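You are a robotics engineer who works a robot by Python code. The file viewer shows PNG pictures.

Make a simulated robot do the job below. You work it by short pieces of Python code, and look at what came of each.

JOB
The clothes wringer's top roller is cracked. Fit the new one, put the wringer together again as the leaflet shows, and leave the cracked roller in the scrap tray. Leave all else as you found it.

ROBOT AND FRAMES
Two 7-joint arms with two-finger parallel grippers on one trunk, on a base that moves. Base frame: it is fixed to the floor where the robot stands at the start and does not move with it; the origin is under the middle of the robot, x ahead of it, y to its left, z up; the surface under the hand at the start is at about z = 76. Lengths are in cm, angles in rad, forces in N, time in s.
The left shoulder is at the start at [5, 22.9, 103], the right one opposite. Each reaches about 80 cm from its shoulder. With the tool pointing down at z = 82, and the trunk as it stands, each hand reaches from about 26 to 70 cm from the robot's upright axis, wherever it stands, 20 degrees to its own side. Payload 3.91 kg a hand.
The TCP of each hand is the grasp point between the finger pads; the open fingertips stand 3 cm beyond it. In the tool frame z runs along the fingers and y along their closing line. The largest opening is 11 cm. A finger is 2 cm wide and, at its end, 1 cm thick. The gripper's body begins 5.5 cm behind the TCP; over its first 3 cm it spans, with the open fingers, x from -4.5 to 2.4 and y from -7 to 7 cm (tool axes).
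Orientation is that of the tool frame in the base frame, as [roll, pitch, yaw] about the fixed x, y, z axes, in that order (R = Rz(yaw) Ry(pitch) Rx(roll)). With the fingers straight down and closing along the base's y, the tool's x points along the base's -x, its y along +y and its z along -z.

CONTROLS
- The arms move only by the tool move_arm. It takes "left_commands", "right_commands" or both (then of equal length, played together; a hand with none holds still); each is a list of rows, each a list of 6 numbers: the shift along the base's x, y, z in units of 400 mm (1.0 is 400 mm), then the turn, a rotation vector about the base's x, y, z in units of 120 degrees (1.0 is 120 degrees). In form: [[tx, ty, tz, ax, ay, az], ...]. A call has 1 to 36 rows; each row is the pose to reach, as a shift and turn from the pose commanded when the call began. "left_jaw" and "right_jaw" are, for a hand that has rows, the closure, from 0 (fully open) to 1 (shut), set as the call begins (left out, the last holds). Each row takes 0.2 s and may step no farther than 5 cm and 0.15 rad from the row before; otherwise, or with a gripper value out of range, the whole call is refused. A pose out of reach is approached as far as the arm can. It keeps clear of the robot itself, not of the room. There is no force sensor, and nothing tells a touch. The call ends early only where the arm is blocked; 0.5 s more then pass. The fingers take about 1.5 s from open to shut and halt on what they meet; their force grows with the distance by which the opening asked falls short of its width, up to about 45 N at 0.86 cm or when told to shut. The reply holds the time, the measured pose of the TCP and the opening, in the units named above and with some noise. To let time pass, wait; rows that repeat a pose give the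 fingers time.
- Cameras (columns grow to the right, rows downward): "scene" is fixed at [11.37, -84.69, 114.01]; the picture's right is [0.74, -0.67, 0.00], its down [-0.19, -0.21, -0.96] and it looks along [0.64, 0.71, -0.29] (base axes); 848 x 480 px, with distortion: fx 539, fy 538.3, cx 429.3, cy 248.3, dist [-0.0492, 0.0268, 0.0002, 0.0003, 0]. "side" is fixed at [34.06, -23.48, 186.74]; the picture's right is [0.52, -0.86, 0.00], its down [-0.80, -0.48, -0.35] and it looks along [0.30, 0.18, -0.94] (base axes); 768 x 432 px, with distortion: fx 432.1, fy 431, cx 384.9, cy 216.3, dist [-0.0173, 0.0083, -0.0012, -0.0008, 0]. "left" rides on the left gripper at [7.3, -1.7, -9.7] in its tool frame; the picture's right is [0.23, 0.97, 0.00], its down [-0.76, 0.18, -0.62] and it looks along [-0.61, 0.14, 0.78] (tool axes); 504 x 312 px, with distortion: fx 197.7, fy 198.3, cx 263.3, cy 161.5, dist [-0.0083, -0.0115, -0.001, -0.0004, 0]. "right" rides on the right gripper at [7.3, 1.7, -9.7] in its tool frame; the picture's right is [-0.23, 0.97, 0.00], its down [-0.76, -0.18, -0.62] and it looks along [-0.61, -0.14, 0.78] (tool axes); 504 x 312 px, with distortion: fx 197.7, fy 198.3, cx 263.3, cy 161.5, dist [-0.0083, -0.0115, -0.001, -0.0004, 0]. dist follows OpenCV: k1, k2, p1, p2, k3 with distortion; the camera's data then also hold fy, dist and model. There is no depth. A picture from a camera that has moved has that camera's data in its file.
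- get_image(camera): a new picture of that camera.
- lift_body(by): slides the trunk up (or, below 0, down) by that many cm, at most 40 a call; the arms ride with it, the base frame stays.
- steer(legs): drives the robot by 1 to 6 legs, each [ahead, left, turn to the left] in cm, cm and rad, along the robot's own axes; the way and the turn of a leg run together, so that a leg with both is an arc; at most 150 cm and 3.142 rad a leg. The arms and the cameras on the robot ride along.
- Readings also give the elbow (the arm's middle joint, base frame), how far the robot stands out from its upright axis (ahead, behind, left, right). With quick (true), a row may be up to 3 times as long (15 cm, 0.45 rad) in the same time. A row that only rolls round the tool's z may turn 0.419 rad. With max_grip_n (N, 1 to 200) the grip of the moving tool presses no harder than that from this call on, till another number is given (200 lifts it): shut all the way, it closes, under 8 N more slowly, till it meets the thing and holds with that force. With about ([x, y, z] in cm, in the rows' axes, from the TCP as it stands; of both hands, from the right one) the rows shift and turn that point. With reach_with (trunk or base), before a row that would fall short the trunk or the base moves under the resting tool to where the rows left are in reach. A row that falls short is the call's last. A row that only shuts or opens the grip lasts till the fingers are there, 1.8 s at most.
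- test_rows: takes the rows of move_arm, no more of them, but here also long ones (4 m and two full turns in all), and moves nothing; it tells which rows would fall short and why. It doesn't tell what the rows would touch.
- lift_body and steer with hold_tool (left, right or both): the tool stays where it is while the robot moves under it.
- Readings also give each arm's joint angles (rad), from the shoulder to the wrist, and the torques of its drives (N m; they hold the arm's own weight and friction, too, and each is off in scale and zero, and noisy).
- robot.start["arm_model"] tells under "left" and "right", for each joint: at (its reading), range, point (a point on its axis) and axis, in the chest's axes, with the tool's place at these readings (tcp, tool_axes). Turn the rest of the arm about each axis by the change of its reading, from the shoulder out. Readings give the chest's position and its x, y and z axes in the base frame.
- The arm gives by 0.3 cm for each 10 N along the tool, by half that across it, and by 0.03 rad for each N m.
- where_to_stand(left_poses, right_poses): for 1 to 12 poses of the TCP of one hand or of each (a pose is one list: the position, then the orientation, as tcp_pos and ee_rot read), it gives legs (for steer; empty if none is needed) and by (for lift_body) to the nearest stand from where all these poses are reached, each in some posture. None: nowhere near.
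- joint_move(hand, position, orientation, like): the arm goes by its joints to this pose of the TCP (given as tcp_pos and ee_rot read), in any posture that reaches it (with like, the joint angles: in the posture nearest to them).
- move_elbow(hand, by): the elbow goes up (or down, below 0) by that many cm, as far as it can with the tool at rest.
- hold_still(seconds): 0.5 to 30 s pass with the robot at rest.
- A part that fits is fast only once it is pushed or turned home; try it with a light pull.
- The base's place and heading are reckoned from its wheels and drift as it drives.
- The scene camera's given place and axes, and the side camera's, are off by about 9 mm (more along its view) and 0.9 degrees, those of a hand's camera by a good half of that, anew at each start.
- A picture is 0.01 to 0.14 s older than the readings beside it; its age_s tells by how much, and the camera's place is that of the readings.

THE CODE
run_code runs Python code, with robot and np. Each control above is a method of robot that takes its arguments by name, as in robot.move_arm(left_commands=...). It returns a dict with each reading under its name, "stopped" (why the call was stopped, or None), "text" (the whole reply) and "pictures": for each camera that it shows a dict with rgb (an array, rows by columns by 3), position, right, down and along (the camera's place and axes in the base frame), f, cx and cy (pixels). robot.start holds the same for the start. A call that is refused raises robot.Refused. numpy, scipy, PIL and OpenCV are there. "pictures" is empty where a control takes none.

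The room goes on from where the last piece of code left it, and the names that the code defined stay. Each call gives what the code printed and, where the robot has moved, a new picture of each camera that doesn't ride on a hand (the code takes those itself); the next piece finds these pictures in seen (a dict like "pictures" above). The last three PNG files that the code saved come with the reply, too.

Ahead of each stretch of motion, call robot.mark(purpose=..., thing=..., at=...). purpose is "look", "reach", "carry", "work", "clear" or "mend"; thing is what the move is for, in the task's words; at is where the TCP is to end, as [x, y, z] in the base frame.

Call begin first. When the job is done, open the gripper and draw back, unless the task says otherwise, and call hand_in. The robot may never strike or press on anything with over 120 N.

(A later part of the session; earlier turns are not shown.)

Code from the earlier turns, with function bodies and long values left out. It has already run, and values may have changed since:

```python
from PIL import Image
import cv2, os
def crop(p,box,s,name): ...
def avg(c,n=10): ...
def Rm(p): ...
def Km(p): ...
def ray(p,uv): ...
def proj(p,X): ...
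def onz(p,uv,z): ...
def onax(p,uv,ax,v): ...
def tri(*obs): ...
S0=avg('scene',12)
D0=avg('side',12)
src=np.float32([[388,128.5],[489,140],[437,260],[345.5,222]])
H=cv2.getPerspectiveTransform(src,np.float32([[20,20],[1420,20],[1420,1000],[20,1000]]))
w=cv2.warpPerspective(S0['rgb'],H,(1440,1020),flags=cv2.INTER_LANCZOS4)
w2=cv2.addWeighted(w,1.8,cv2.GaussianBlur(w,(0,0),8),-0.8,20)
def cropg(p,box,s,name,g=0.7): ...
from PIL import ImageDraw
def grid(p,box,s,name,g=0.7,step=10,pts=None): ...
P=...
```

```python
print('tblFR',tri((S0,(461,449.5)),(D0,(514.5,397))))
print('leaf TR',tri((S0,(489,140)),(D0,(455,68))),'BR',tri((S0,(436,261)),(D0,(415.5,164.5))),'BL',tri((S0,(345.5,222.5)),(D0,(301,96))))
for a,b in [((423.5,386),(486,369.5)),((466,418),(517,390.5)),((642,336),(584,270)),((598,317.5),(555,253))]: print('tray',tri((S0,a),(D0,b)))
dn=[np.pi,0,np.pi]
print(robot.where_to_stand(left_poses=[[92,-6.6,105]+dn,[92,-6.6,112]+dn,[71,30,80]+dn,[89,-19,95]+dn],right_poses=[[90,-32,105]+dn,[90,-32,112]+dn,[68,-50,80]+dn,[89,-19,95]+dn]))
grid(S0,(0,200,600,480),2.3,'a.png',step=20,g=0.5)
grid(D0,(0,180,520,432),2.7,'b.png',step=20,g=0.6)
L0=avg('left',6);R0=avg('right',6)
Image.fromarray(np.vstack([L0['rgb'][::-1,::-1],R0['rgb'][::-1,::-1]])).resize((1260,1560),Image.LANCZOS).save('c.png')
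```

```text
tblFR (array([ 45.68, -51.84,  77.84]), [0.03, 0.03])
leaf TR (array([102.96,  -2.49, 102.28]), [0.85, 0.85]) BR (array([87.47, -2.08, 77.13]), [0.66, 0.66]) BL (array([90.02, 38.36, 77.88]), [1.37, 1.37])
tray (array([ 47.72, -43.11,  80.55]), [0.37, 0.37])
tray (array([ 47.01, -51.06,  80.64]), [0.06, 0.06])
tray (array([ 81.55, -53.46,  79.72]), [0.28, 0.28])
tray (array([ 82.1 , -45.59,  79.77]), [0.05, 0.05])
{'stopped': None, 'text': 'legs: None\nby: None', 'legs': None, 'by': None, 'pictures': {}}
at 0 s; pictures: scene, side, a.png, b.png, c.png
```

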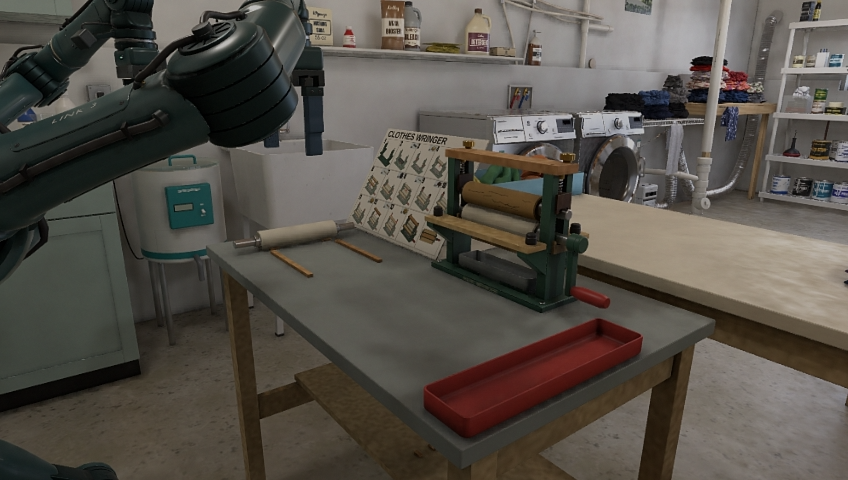

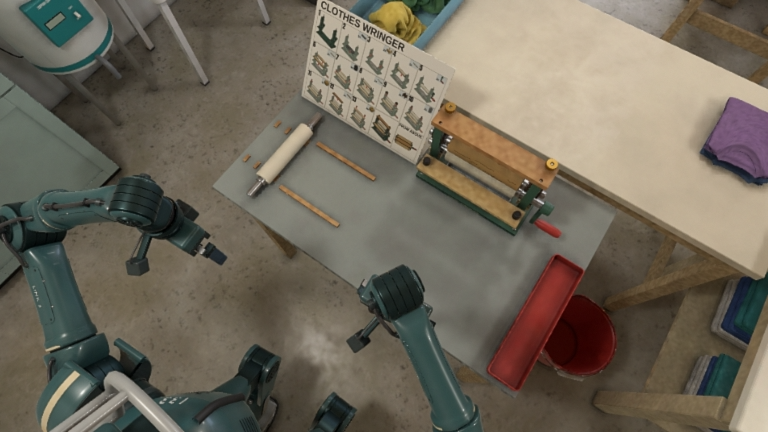

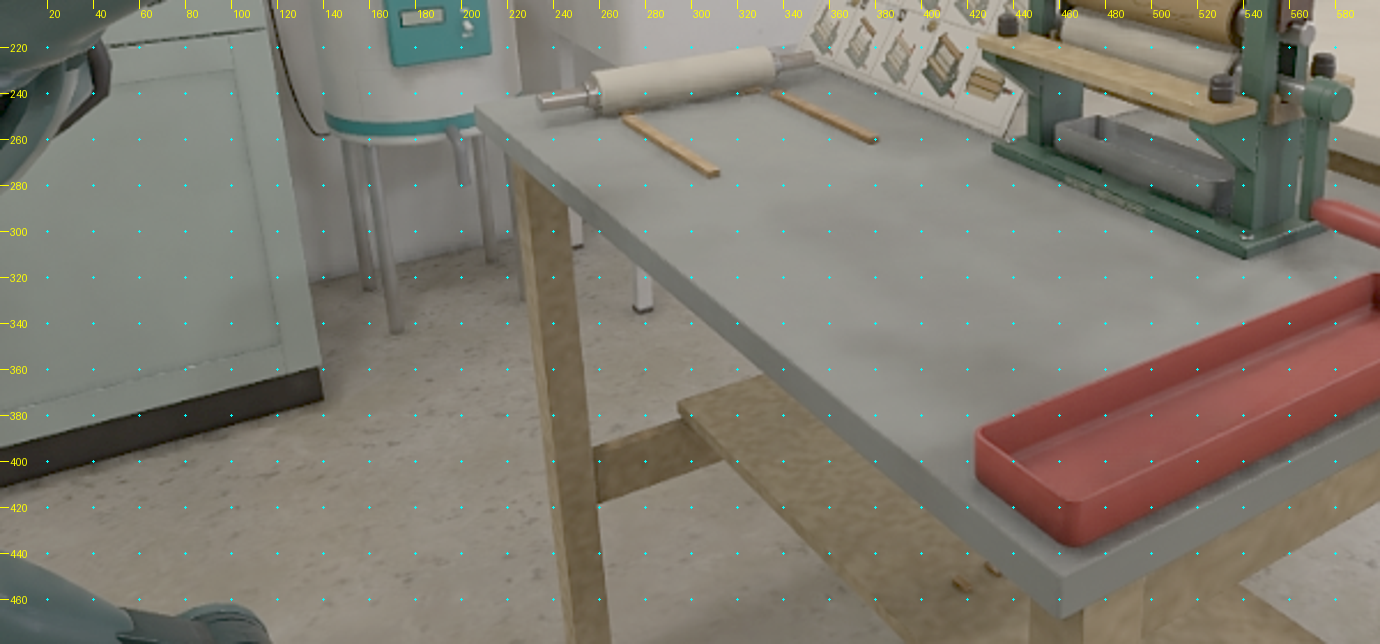

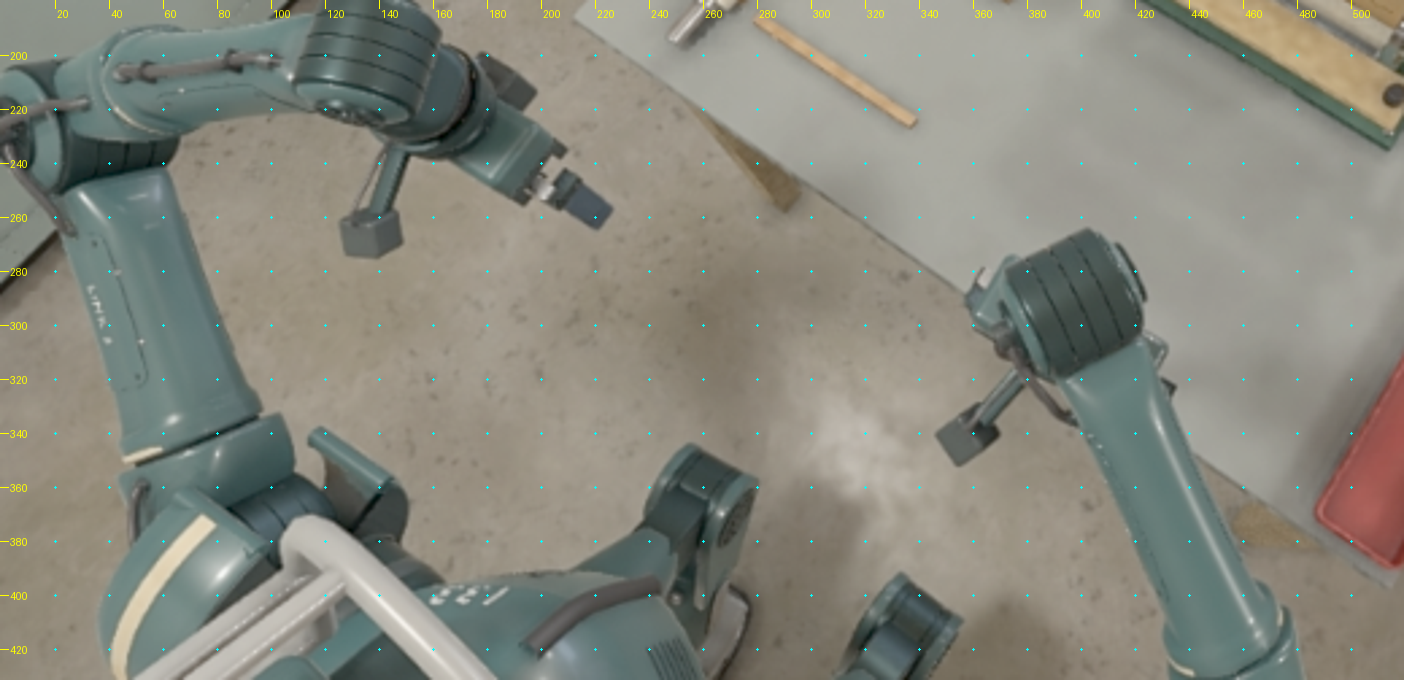

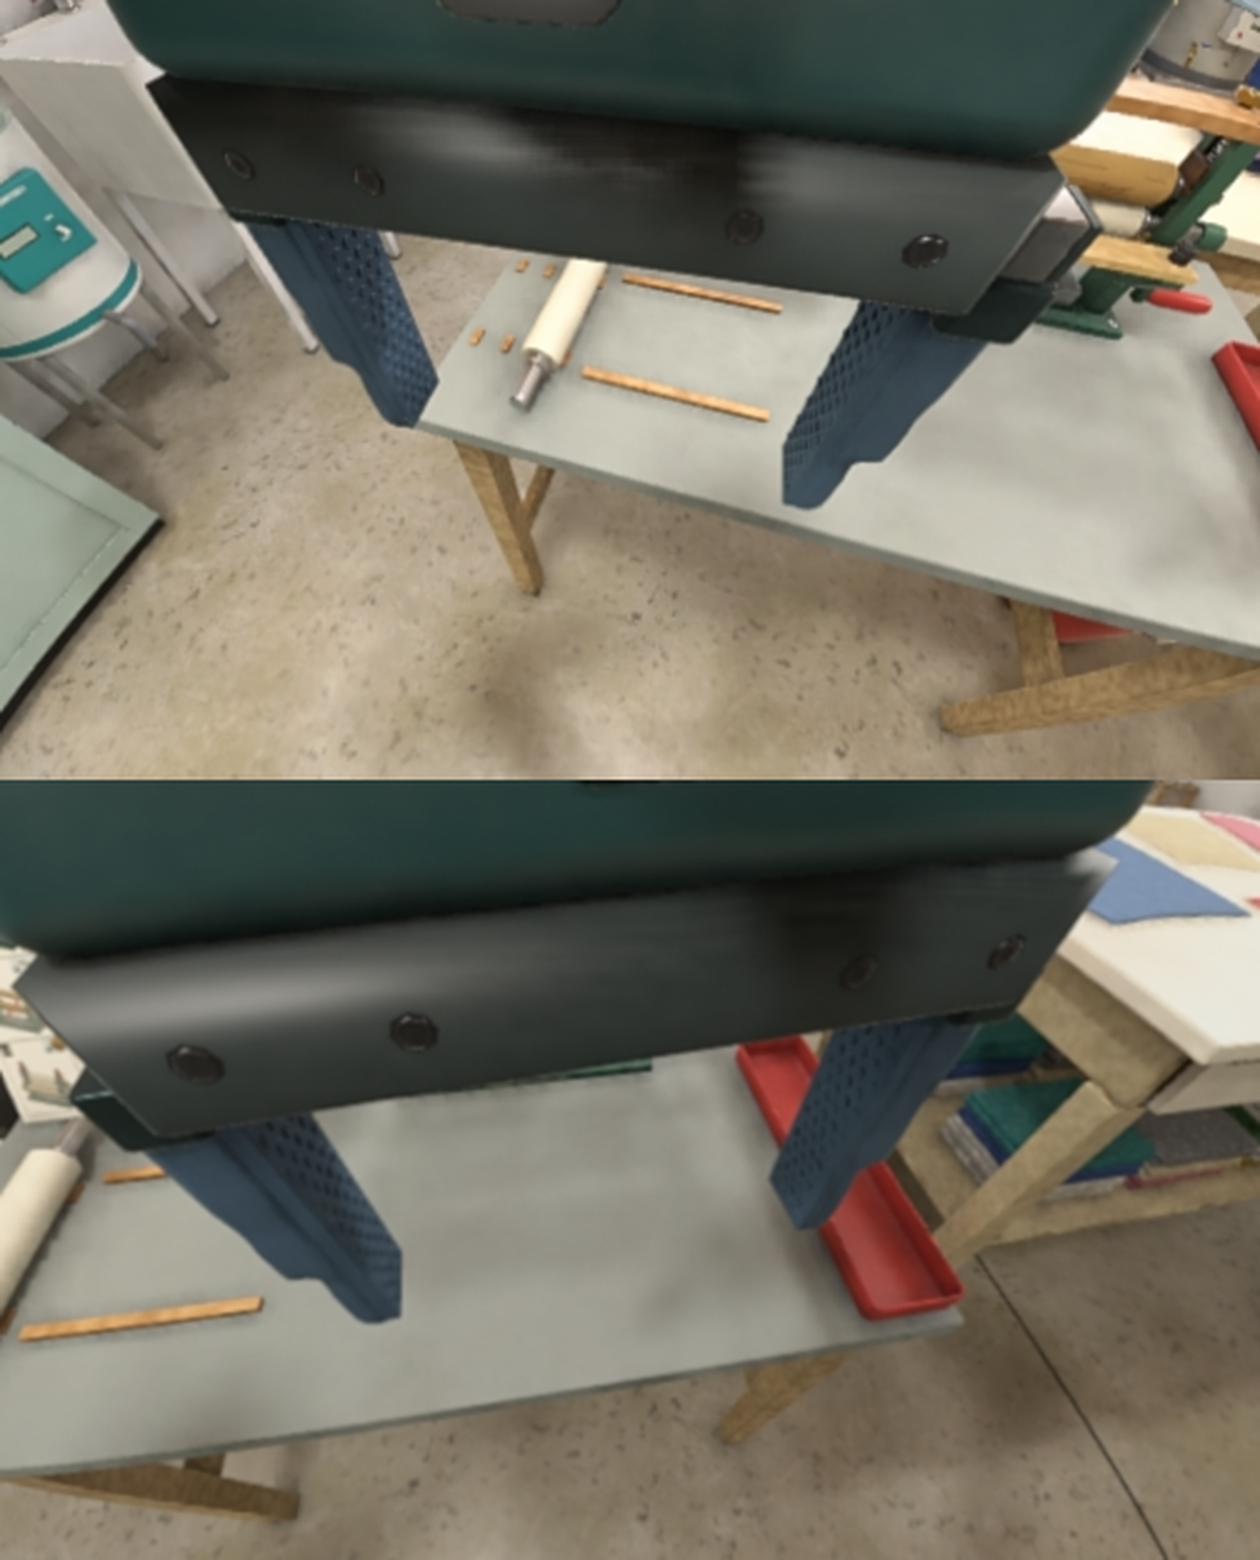

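```python
print('knee',tri((S0,(100,464)),(D0,(264,352))))
for y in (36,38,40): print('shelf corner',onax(S0,(294.5,374),1,y), 'rail',onax(S0,(258,394),1,y),onax(S0,(258,418),1,y))
print('legL foot',onz(L0,(503-530/2.5,311-595/2.5),0),onz(R0,(503-290/2.5,311-(1520-780)/2.5),0), onz(D0,(292,257),0))
print('legR foot',onz(L0,(503-945/2.5,311-720/2.5),0),onz(R0,(503-730/2.5,311-(1440-780)/2.5),0))
for kw in [dict(left_poses=[[92,-6.6,105]+dn],right_poses=[[90,-32,105]+dn]),dict(right_poses=[[90,-32,105]+dn]),dict(left_poses=[[92,-6.6,105]+dn]),dict(left_poses=[[92,-6.6,105]+dn,[92,-6.6,112]+dn,[70,-5,80]+dn],right_poses=[[90,-32,105]+dn,[90,-32,112]+dn,[70,-35,80]+dn])]:
    print(robot.where_to_stand(**kw)['text'])
from scipy.spatial.transform import Rotation as Rot
from scipy.optimize import least_squares
AM=robot.start['arm_model']
def fk(h,q,full=False):
    m=AM[h];R=np.eye(3);t=np.zeros(3);pts=[]
    for i in range(7):
        a=np.array(m['axis'][i]);a=a/np.linalg.norm(a);p=np.array(m['point'][i])
        pts.append(R@p+t)
        Ri=Rot.from_rotvec(a*(q[i]-m['at'][i])).as_matrix()
        t=R@(p-Ri@p)+t;R=R@Ri
    out=R@np.array(m['tcp'])+t, R@np.array(m['tool_axes']).T
    return (*out,pts) if full else out
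def ik(h,p,R,q0=None):
    m=AM[h];rg=np.array(m['range']);q0=np.clip(np.array(m['at'] if q0 is None else q0),rg[:,0]+1e-3,rg[:,1]-1e-3)
    def f(q):
        a,b=fk(h,q);return np.r_[a-p,20*Rot.from_matrix(b@R.T).as_rotvec(),0.02*(q-q0)]
    s=least_squares(f,q0,bounds=(rg[:,0],rg[:,1]));return s.x,np.linalg.norm(s.fun[:6])
def Rdown(yaw=0,tilt=0):
    # yaw about z; tilt>0: fingers point forward (+x)
    return Rot.from_euler('z',yaw).as_matrix()@Rot.from_euler('y',-tilt).as_matrix()@np.diag([-1.,1,-1])
for z in (5,-5,-10,-15,-20,-25,-30,-35):
    print(z,[ (x,round(ik('left',np.array([x,13,z]),Rdown())[1],1)) for x in (25,35,45,50,55,58,60,62,64)])
```

```text
knee (array([21.  , 11.06, 51.48]), [0.14, 0.14])
shelf corner [71.40273638 36.         39.2488577 ] rail [60.62117163 36.         37.47264134] [59.89240691 36.         30.52409782]
shelf corner [72.39756174 38.         38.00996231] rail [61.43733157 38.         36.20431159] [60.69649021 38.         29.14062111]
shelf corner [73.3923871  40.         36.77106692] rail [62.25349151 40.         34.93598184] [61.50057352 40.         27.7571444 ]
legL foot [55.00838391 41.29202543  0.        ] [53.9722374  40.80188021  0.        ] [55.50458946 37.82387849  0.        ]
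legR foot [ 5.08757874e+01 -4.75282242e+01  1.42108547e-14] [ 47.80859357 -47.86488458   0.        ]
legs: None
by: None
legs: [[22.5, -15.0, 0.0], [0.0, 0.0, 1.047]]
by: 10.0
legs: [[22.5, -7.5, 0.0], [0.0, 0.0, -1.047]]
by: 10.0
legs: None
by: None
5 [(25, np.float64(0.0)), (35, np.float64(0.0)), (45, np.float64(0.0)), (50, np.float64(0.0)), (55, np.float64(0.0)), (58, np.float64(0.0)), (60, np.float64(0.0)), (62, np.float64(1.1)), (64, np.float64(2.5))]
-5 [(25, np.float64(0.0)), (35, np.float64(0.0)), (45, np.float64(0.0)), (50, np.float64(0.0)), (55, np.float64(0.0)), (58, np.float64(0.0)), (60, np.float64(0.0)), (62, np.float64(0.0)), (64, np.float64(0.2))]
-10 [(25, np.float64(0.0)), (35, np.float64(0.0)), (45, np.float64(0.0)), (50, np.float64(0.0)), (55, np.float64(0.0)), (58, np.float64(0.0)), (60, np.float64(0.0)), (62, np.float64(0.0)), (64, np.float64(0.0))]
-15 [(25, np.float64(0.0)), (35, np.float64(0.0)), (45, np.float64(0.0)), (50, np.float64(0.0)), (55, np.float64(0.0)), (58, np.float64(0.0)), (60, np.float64(0.0)), (62, np.float64(0.0)), (64, np.float64(0.0))]
-20 [(25, np.float64(0.2)), (35, np.float64(0.0)), (45, np.float64(0.0)), (50, np.float64(0.0)), (55, np.float64(0.0)), (58, np.float64(0.0)), (60, np.float64(0.0)), (62, np.float64(0.0)), (64, np.float64(0.0))]
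-25 [(25, np.float64(0.0)), (35, np.float64(0.0)), (45, np.float64(0.0)), (50, np.float64(0.0)), (55, np.float64(0.0)), (58, np.float64(0.0)), (60, np.float64(0.0)), (62, np.float64(0.0)), (64, np.float64(0.0))]
-30 [(25, np.float64(0.0)), (35, np.float64(0.0)), (45, np.float64(0.0)), (50, np.float64(0.0)), (55, np.float64(0.0)), (58, np.float64(0.0)), (60, np.float64(0.0)), (62, np.float64(0.0)), (64, np.float64(0.0))]
-35 [(25, np.float64(0.0)), (35, np.float64(0.0)), (45, np.float64(0.0)), (50, np.float64(0.0)), (55, np.float64(0.0)), (58, np.float64(0.0)), (60, np.float64(0.0)), (62, np.float64(0.0)), (64, np.float64(0.6))]
at 0 s; pictures: scene, side
```

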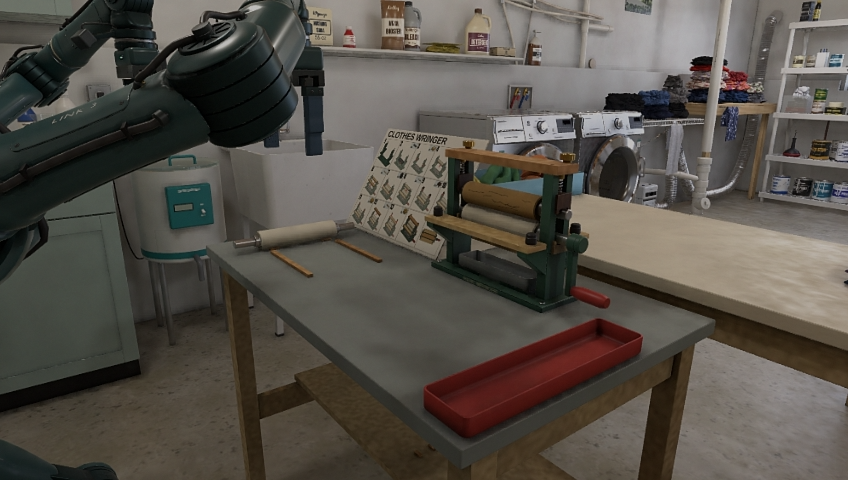

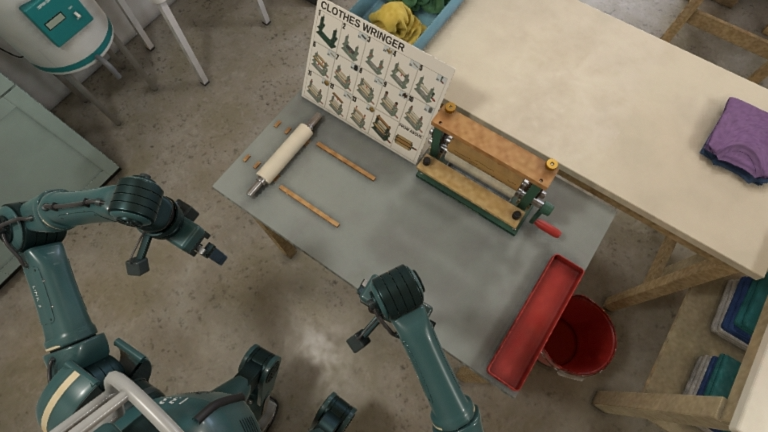

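```python
for dx in (0,3,6,9,12,16):
    print(dx,robot.where_to_stand(left_poses=[[92-dx,-6.6,105]+dn],right_poses=[[90-dx,-32,105]+dn])['text'].replace('\n',' '))
for uv in [(200,392),(225,391),(247,393),(255,410),(262,428),(150,372),(117,338),(112,372)]:
    print(uv,[onz(D0,uv,z).round(1)[:2].tolist() for z in (70,80,90,100,110)])
grid(D0,(60,310,380,432),4.5,'b.png',step=20,g=0.5)
```

```text
0 legs: None by: None
3 legs: None by: None
6 legs: [[30.0, -7.5, 0.0]] by: 10.0
9 legs: [[30.0, -7.5, 0.0]] by: 10.0
12 legs: [[30.0, -7.5, 0.0]] by: 10.0
16 legs: [[30.0, -15.0, 0.0]] by: 0.0
(200, 392) [[6.7, 14.3], [9.1, 11.0], [11.4, 7.8], [13.8, 4.6], [16.1, 1.3]]
(225, 391) [[10.2, 9.0], [12.2, 6.3], [14.3, 3.5], [16.3, 0.7], [18.4, -2.1]]
(247, 393) [[12.7, 4.0], [14.5, 1.7], [16.4, -0.7], [18.2, -3.0], [20.0, -5.4]]
(255, 410) [[10.6, -0.1], [12.6, -2.1], [14.6, -4.1], [16.6, -6.1], [18.6, -8.1]]
(262, 428) [[8.2, -4.0], [10.4, -5.7], [12.6, -7.3], [14.8, -9.0], [17.1, -10.7]]
(150, 372) [[3.8, 28.3], [6.4, 23.8], [9.0, 19.4], [11.6, 15.0], [14.2, 10.5]]
(117, 338) [[5.7, 41.4], [8.1, 35.8], [10.5, 30.3], [13.0, 24.7], [15.4, 19.2]]
(112, 372) [[-1.3, 36.6], [1.7, 31.4], [4.8, 26.3], [7.8, 21.1], [10.8, 16.0]]
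at 0 s; pictures: scene, side, b.png
```

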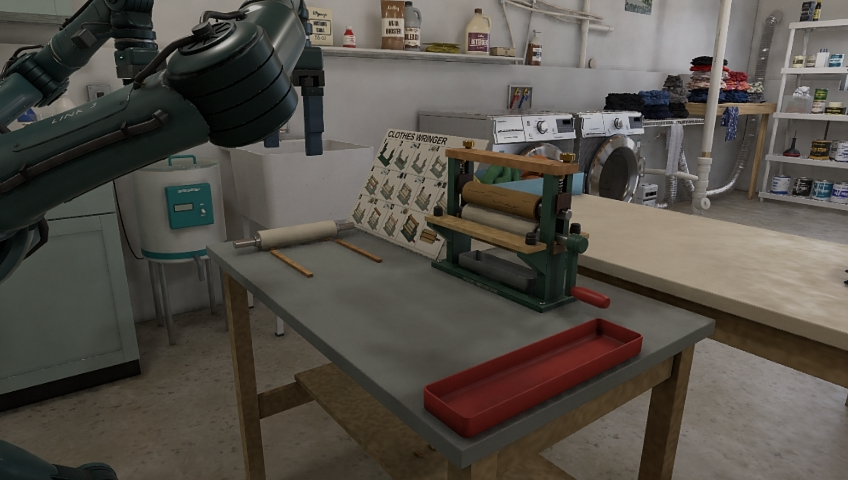

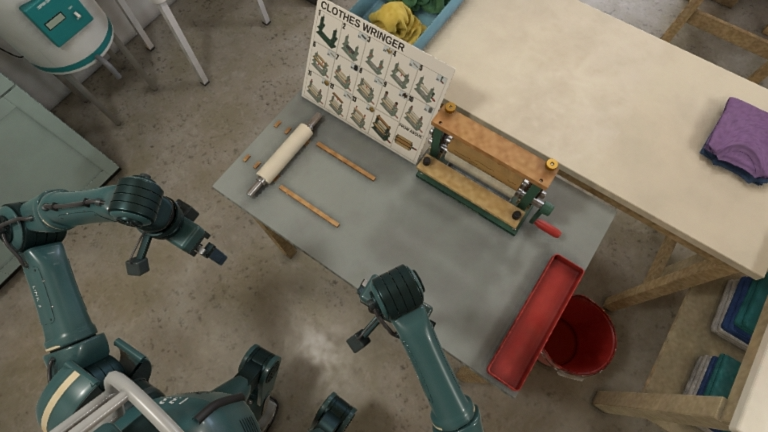

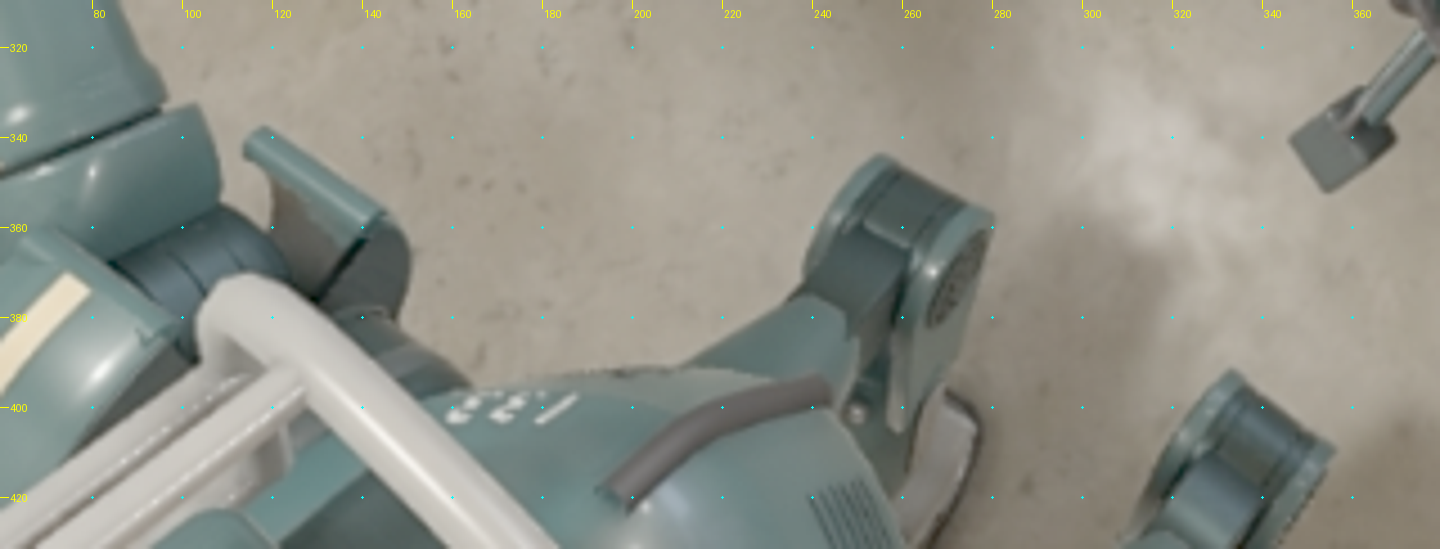

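```python
st=robot.start
for z in (-5,-15,-25):
  for x in (56,60,63):
    d=(np.array([x,12,103+z])-np.array(st['left_tcp_pos']))/40
    print(z,x,robot.test_rows(left_commands=[list(d)+[0,0,0]])['text'].replace('\n',' | '))
```

```text
-5 56 every row is in reach
-5 60 every row is in reach
-5 63 every row is in reach
-15 56 every row is in reach
-15 60 every row is in reach
-15 63 every row is in reach
-25 56 every row is in reach
-25 60 every row is in reach
-25 63 every row is in reach
at 0 s; pictures: scene, side
```

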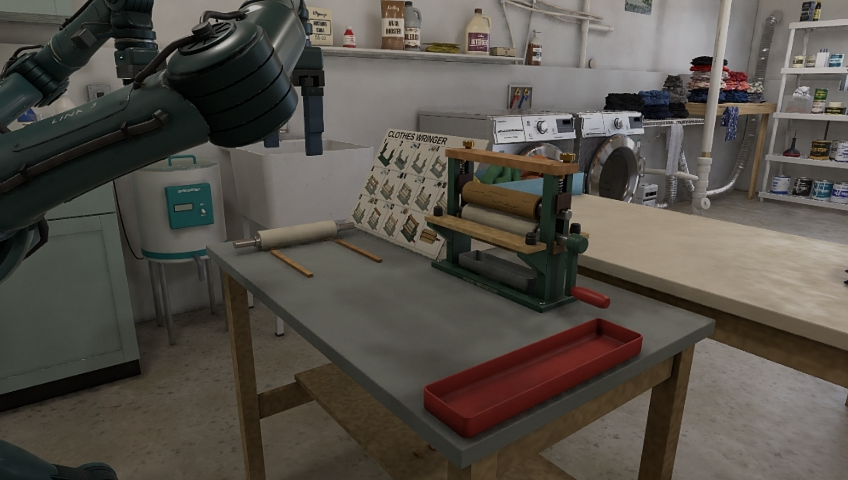

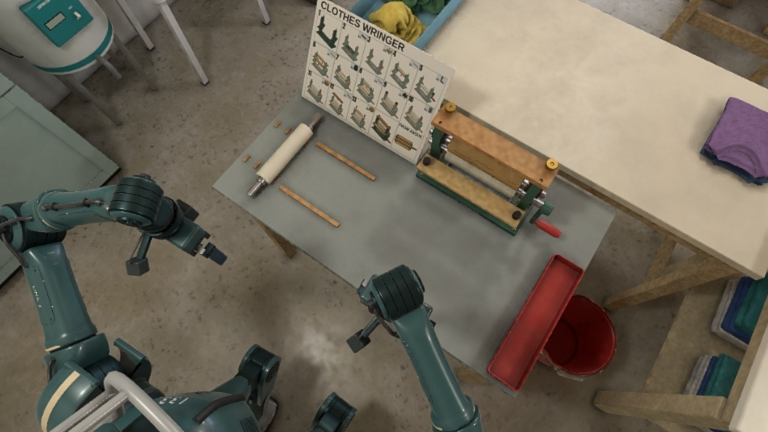

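```python
views=[]
def snap(tag,cams=('left','right'),n=4):
    out={}
    for c in cams:
        rs=[robot.get_image(camera=c) for i in range(n)]
        ps=[r['pictures'][c] for r in rs]
        p=dict(ps[-1]); p['rgb']=np.mean([q['rgb'].astype(float) for q in ps],0).round().astype(np.uint8)
        for k in ['position','right','down','along']: p[k]=np.mean([q[k] for q in ps],0)
        p['cam']=c;p['tag']=tag
        V[(tag,c)]=p;out[c]=p
    return out
V={('0','left'):L0,('0','right'):R0,('0','scene'):S0,('0','side'):D0}
print(robot.get_image(camera='left').keys())
robot.mark(purpose='reach',thing='thumb nuts of the wringer',at=[76,-37,121])
r=robot.lift_body(by=13);print(r['text'])
snap('1')
r=robot.steer(legs=[[31.0,-13.9,-0.078]]);print(r['text'])
snap('2',('left','right','scene','side'))
def both(tag,name='c.png',s=2.5):
    Image.fromarray(np.vstack([V[(tag,'left')]['rgb'][::-1,::-1],V[(tag,'right')]['rgb'][::-1,::-1]])).resize((int(504*s),int(624*s)),Image.LANCZOS).save(name)
both('2')
```

```text
dict_keys(['stopped', 'text', 'taken', 'pictures'])
time: 2.2
left_tcp_pos: [36.36, 20.83, 122.92]
left_ee_rot: [-3.14, -0.001, -3.139]
left_width: 11.02
left_joint angles: [2.129, 0.833, -1.4, 1.824, 2.128, -2.009, 1.154]
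left_joint torques: [9.83, -2.88, 5.1, -3.3, 0.17, 0.0, -0.03]
left_elbow: [23.72, 44.53, 127.94]
right_tcp_pos: [44.18, -18.8, 121.52]
right_ee_rot: [-3.141, -0.002, 3.141]
right_width: 10.98
right_joint angles: [2.004, 0.665, -1.391, 1.55, -1.208, 2.009, -2.142]
right_joint torques: [12.24, -1.76, 7.26, -2.88, 0.29, 0.23, -0.1]
right_elbow: [27.83, -40.57, 127.34]
trunk travel left (down, up): [-38.0, 12.3]
robot x, y, heading: [-0.15, -0.06, 0.003]
stands out: [49.0, 29.5, 51.1, 47.2]
chest position: [-0.07, 0.0, 116.16]
chest axes: [[1.0, 0.0, -0.0002], [0.0, 1.0, 0.0], [0.0002, 0.0, 1.0]]
time: 4.8
left_tcp_pos: [67.73, 2.7, 122.94]
left_ee_rot: [-3.14, 0.001, 3.063]
left_width: 11.02
left_joint angles: [2.131, 0.831, -1.4, 1.824, 2.129, -2.009, 1.154]
left_joint torques: [9.42, -2.32, 4.78, -3.04, 0.06, 0.08, 0.0]
left_elbow: [57.1, 27.53, 128.35]
right_tcp_pos: [72.76, -37.38, 121.58]
right_ee_rot: [-3.141, 0.001, 3.062]
right_width: 10.98
right_joint angles: [2.005, 0.663, -1.389, 1.548, -1.208, 2.011, -2.142]
right_joint torques: [11.47, -1.55, 6.34, -2.77, 0.23, 0.08, -0.06]
right_elbow: [54.85, -57.73, 127.15]
trunk travel left (down, up): [-38.1, 12.2]
robot x, y, heading: [30.37, -15.02, -0.082]
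stands out: [48.9, 29.5, 51.0, 47.2]
chest position: [30.24, -14.99, 116.12]
chest axes: [[0.9968, -0.0797, -0.0002], [0.0797, 0.9968, 0.0002], [0.0002, -0.0002, 1.0]]
at 5 s; pictures: scene, side, c.png
```

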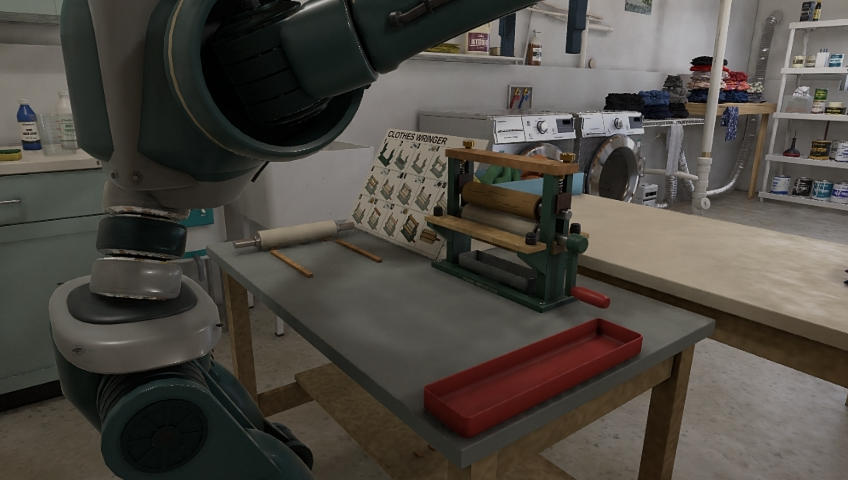

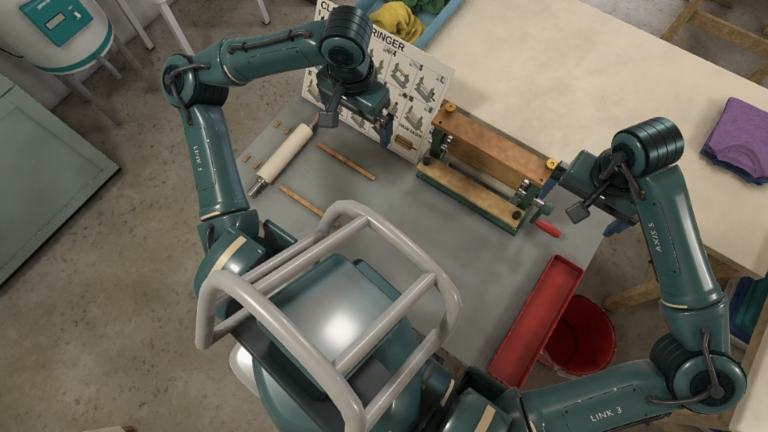

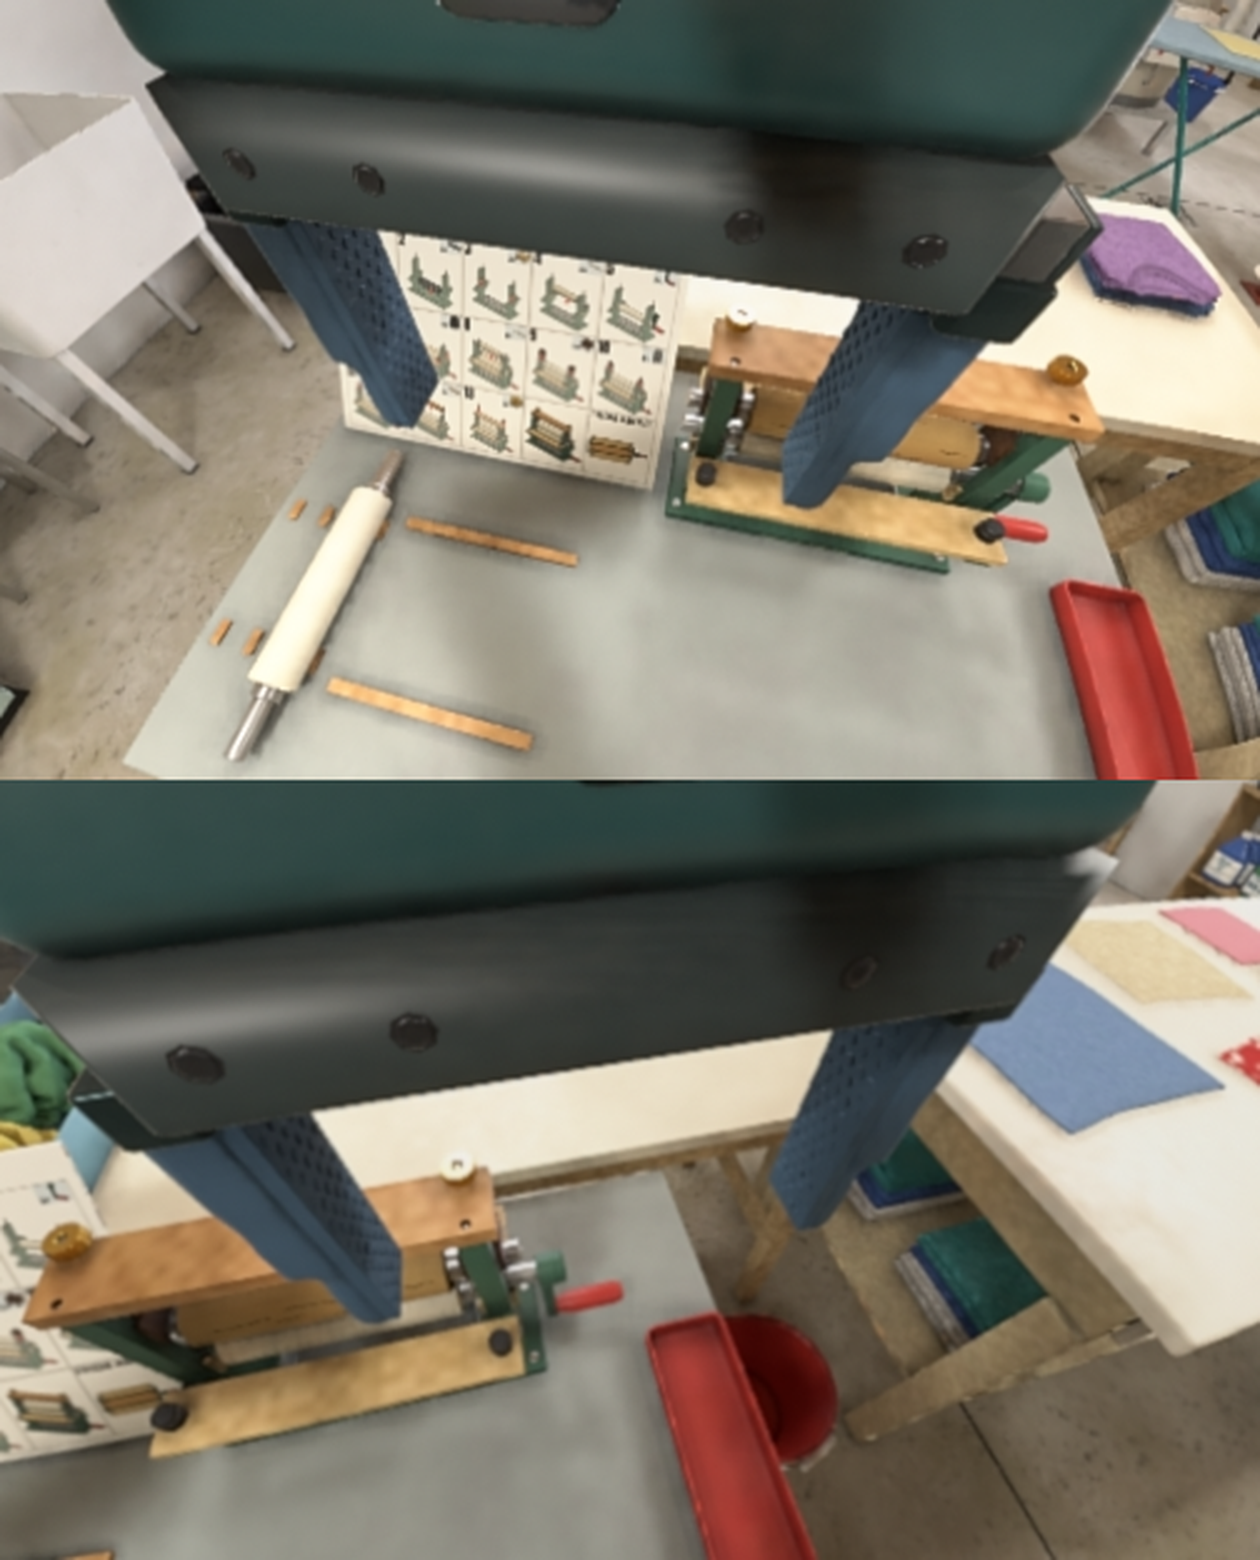

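```python
def flip(p):
    if p.get('flipped'): return p
    q=dict(p);q['rgb']=np.ascontiguousarray(p['rgb'][::-1,::-1]);q['right']=-p['right'];q['down']=-p['down']
    q['cx']=503-p['cx'];q['cy']=311-p['cy'];d=p['dist'].copy();d[2:4]*=-1;q['dist']=d;q['flipped']=True;return q
for k in list(V):
    if k[1] in('left','right'): V[k]=flip(V[k]);V[k]['cam']=k[1]
def snap(tag,cams=('left','right'),n=4):
    out={}
    for c in cams:
        ps=[robot.get_image(camera=c)['pictures'][c] for i in range(n)]
        p=dict(ps[-1]); p['rgb']=np.mean([q['rgb'].astype(float) for q in ps],0).round().astype(np.uint8)
        for k in ['position','right','down','along']: p[k]=np.mean([q[k] for q in ps],0)
        p['cam']=c;p['tag']=tag
        if c in('left','right'): p=flip(p)
        V[(tag,c)]=p;out[c]=p
    return out
def both(tag,name='c.png',s=2.5):
    Image.fromarray(np.vstack([V[(tag,'left')]['rgb'],V[(tag,'right')]['rgb']])).resize((int(504*s),int(624*s)),Image.LANCZOS).save(name)
grid(V['2','left'],(255,110,455,240),7,'a.png',g=1.2)
grid(V['2','right'],(0,135,260,280),5.5,'b.png',g=1.2)
grid(V['2','left'],(40,80,280,312),5.5,'c.png',g=1.4)
```

```text
at 5 s; pictures: a.png, b.png, c.png
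```

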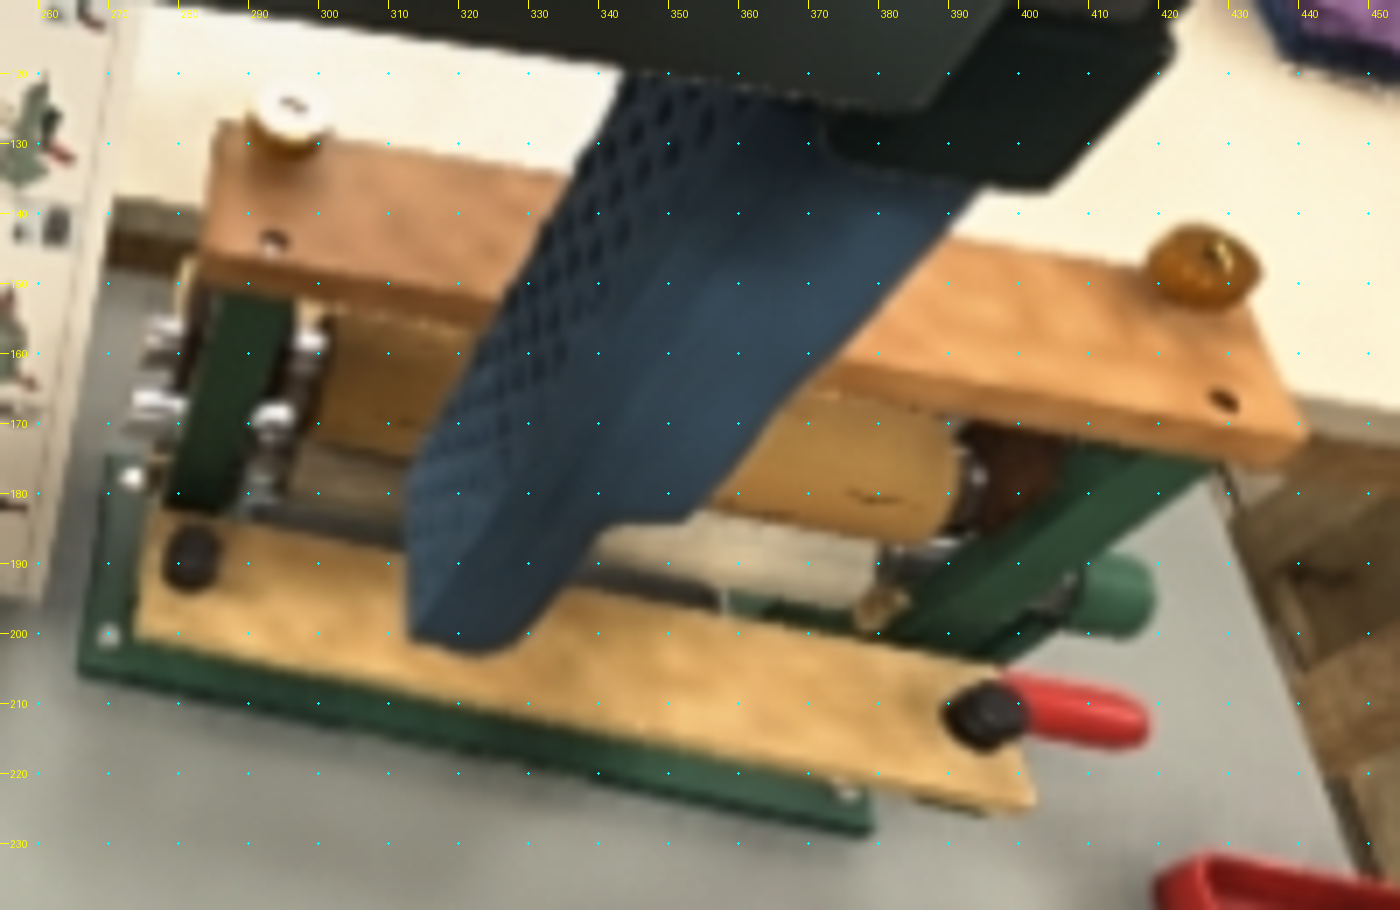

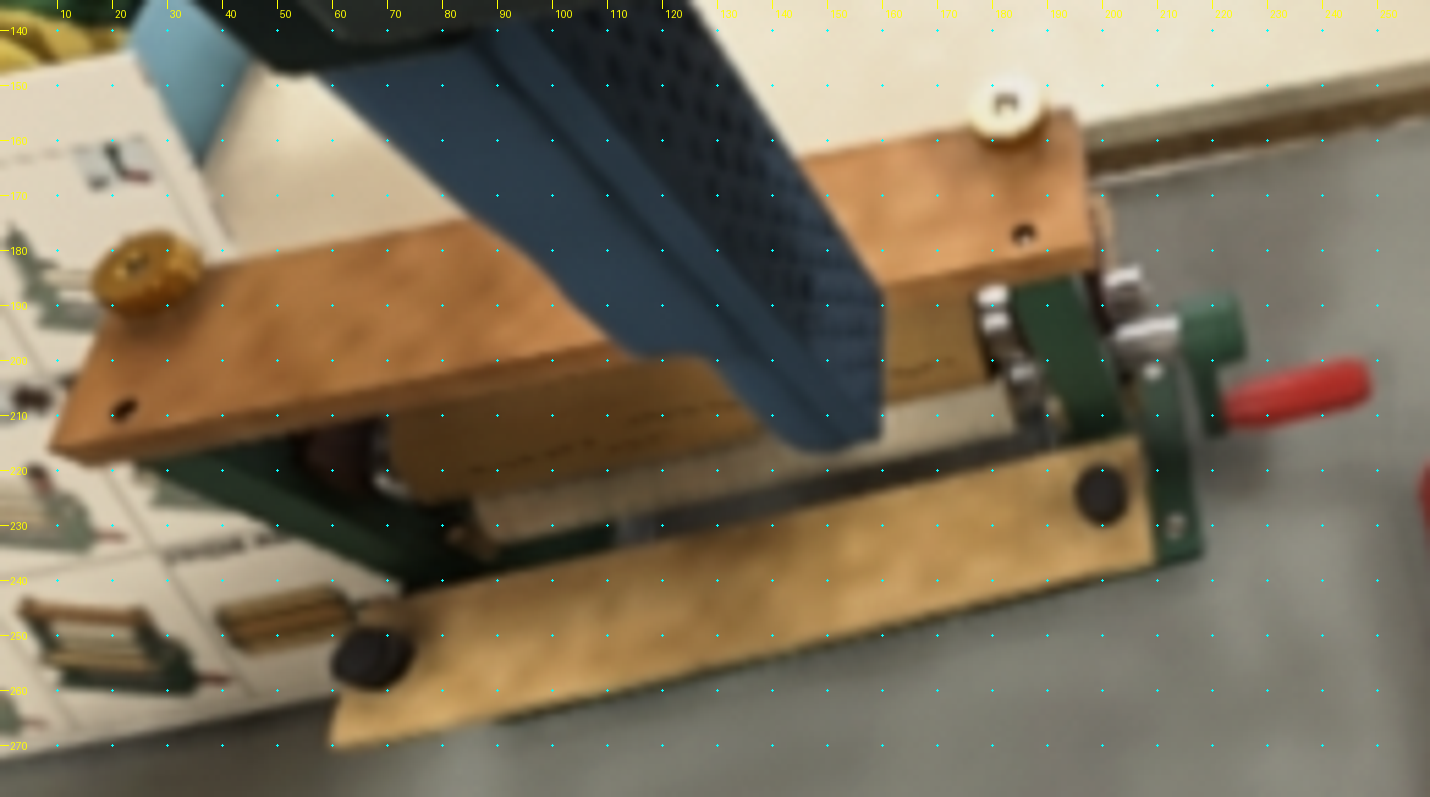

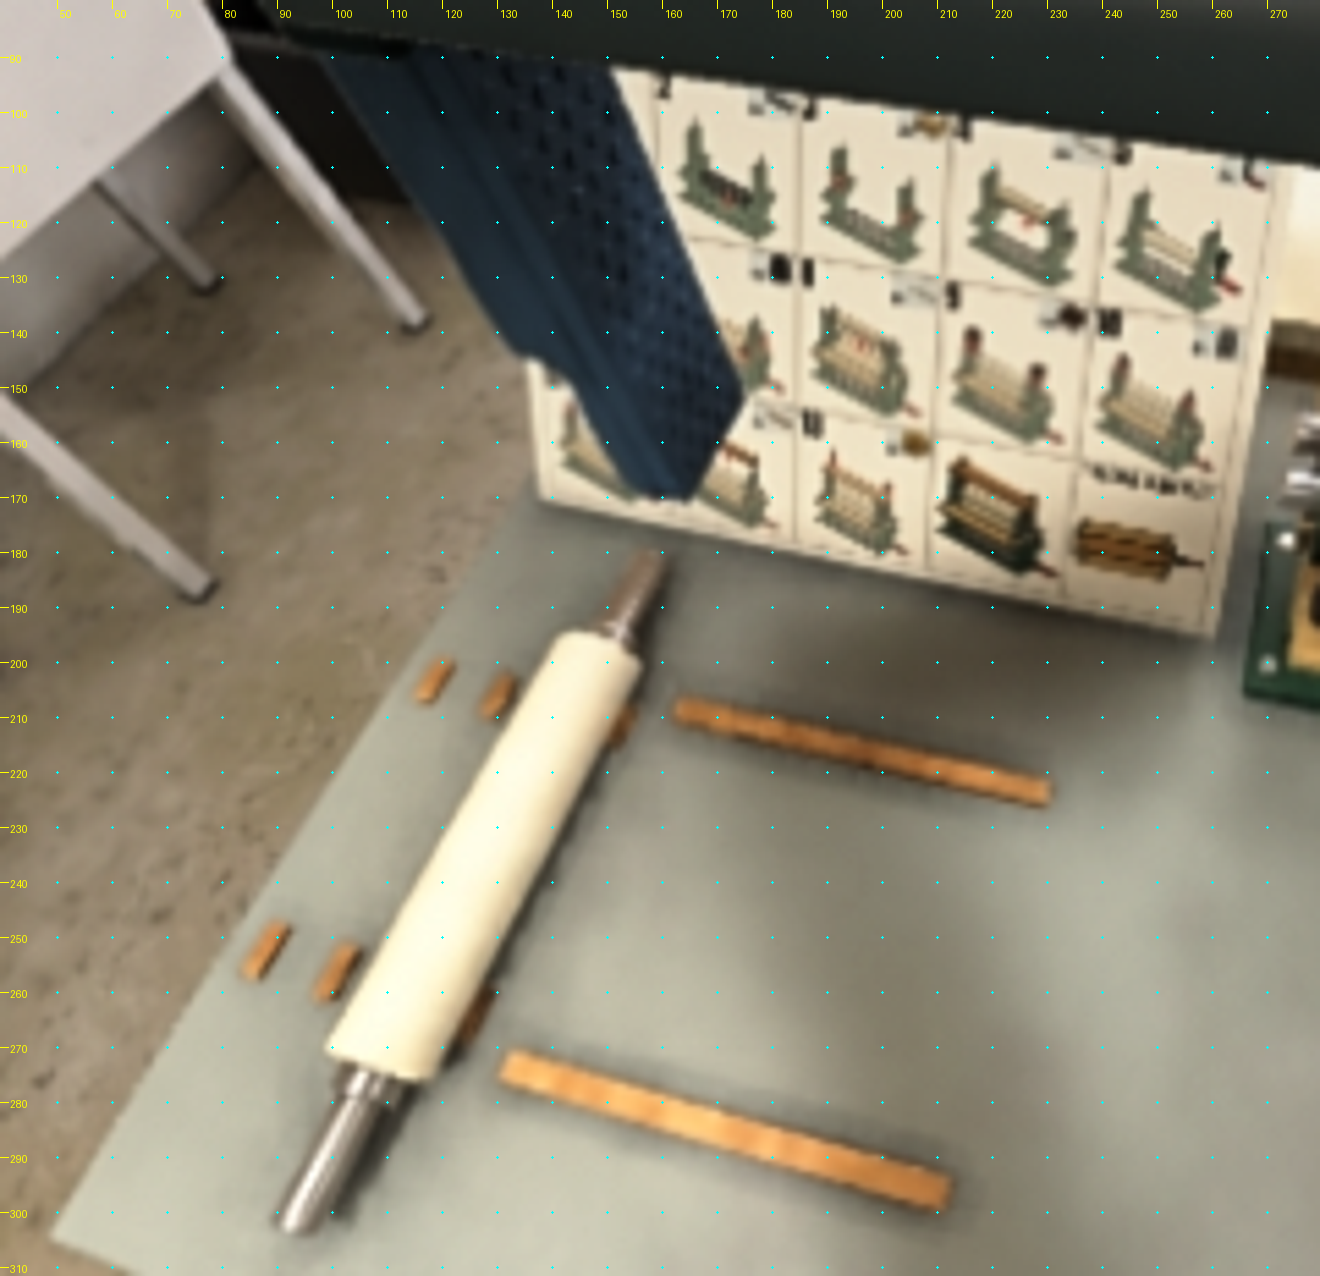

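```python
CAMT={'left':dict(position=np.array([7.3,-1.7,-9.7])),'right':dict(position=np.array([7.3,1.7,-9.7]))}
# nominal camera in tool frame, from the start readings
def ee(r,h): return np.array(r[h+'_tcp_pos']),Rot.from_euler('xyz',r[h+'_ee_rot']).as_matrix()
for h,sg in(('left',-1),('right',1)):
    p=np.array([7.3,1.7*sg,-9.7]);al=-p/np.linalg.norm(p); rt=np.array([-0.23*sg,0.97,0]);rt=np.cross([0,0,1],[p[0],p[1],0]);rt/=np.linalg.norm(rt)
    t,R=ee(r,h);v=V['2',h]
    print(h,R.T@(v['position']-t),R.T@v['along'],al,R.T@v['right'],rt)
    c=dict(v);c['position']=p;c['along']=R.T@v['along'];c['right']=R.T@v['right'];c['down']=R.T@v['down'];CAMT[h]=c
    pts=[[x,y,3] for y in(5.5,-5.5) for x in(1,-1)]
    print(proj(c,pts).round(1))
for h in('left','right'):
    pts=[[x,y,z] for y in(5.5,-5.5) for x in(1,-1) for z in(3,0,-3)]
    grid(V['2',h],(90,80,400,230),4.6,h+'.png',g=0.6,pts=proj(CAMT[h],pts))
```

```text
left [ 7.22332418 -1.78892682 -9.77439147] [-0.60587755  0.14150998  0.78288189] [-0.59550679  0.13867966  0.79128984] [-2.26464613e-01 -9.73926257e-01  7.77591668e-04] [ 0.22680784  0.97393953 -0.        ]
[[165.2 174. ]
 [176.4 153.2]
 [316.4 206. ]
 [316.2 180.3]]
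right [ 7.40863212  1.68981944 -9.66841664] [-0.6065639  -0.1406939   0.78249048] [-0.59550679 -0.13867966  0.79128984] [ 2.27090824e-01 -9.73838254e-01  9.50058270e-04] [-0.22680784  0.97393953  0.        ]
[[163.4 206.2]
 [163.5 180.5]
 [314.5 174. ]
 [303.2 153.2]]
at 5 s; pictures: left.png, right.png
```

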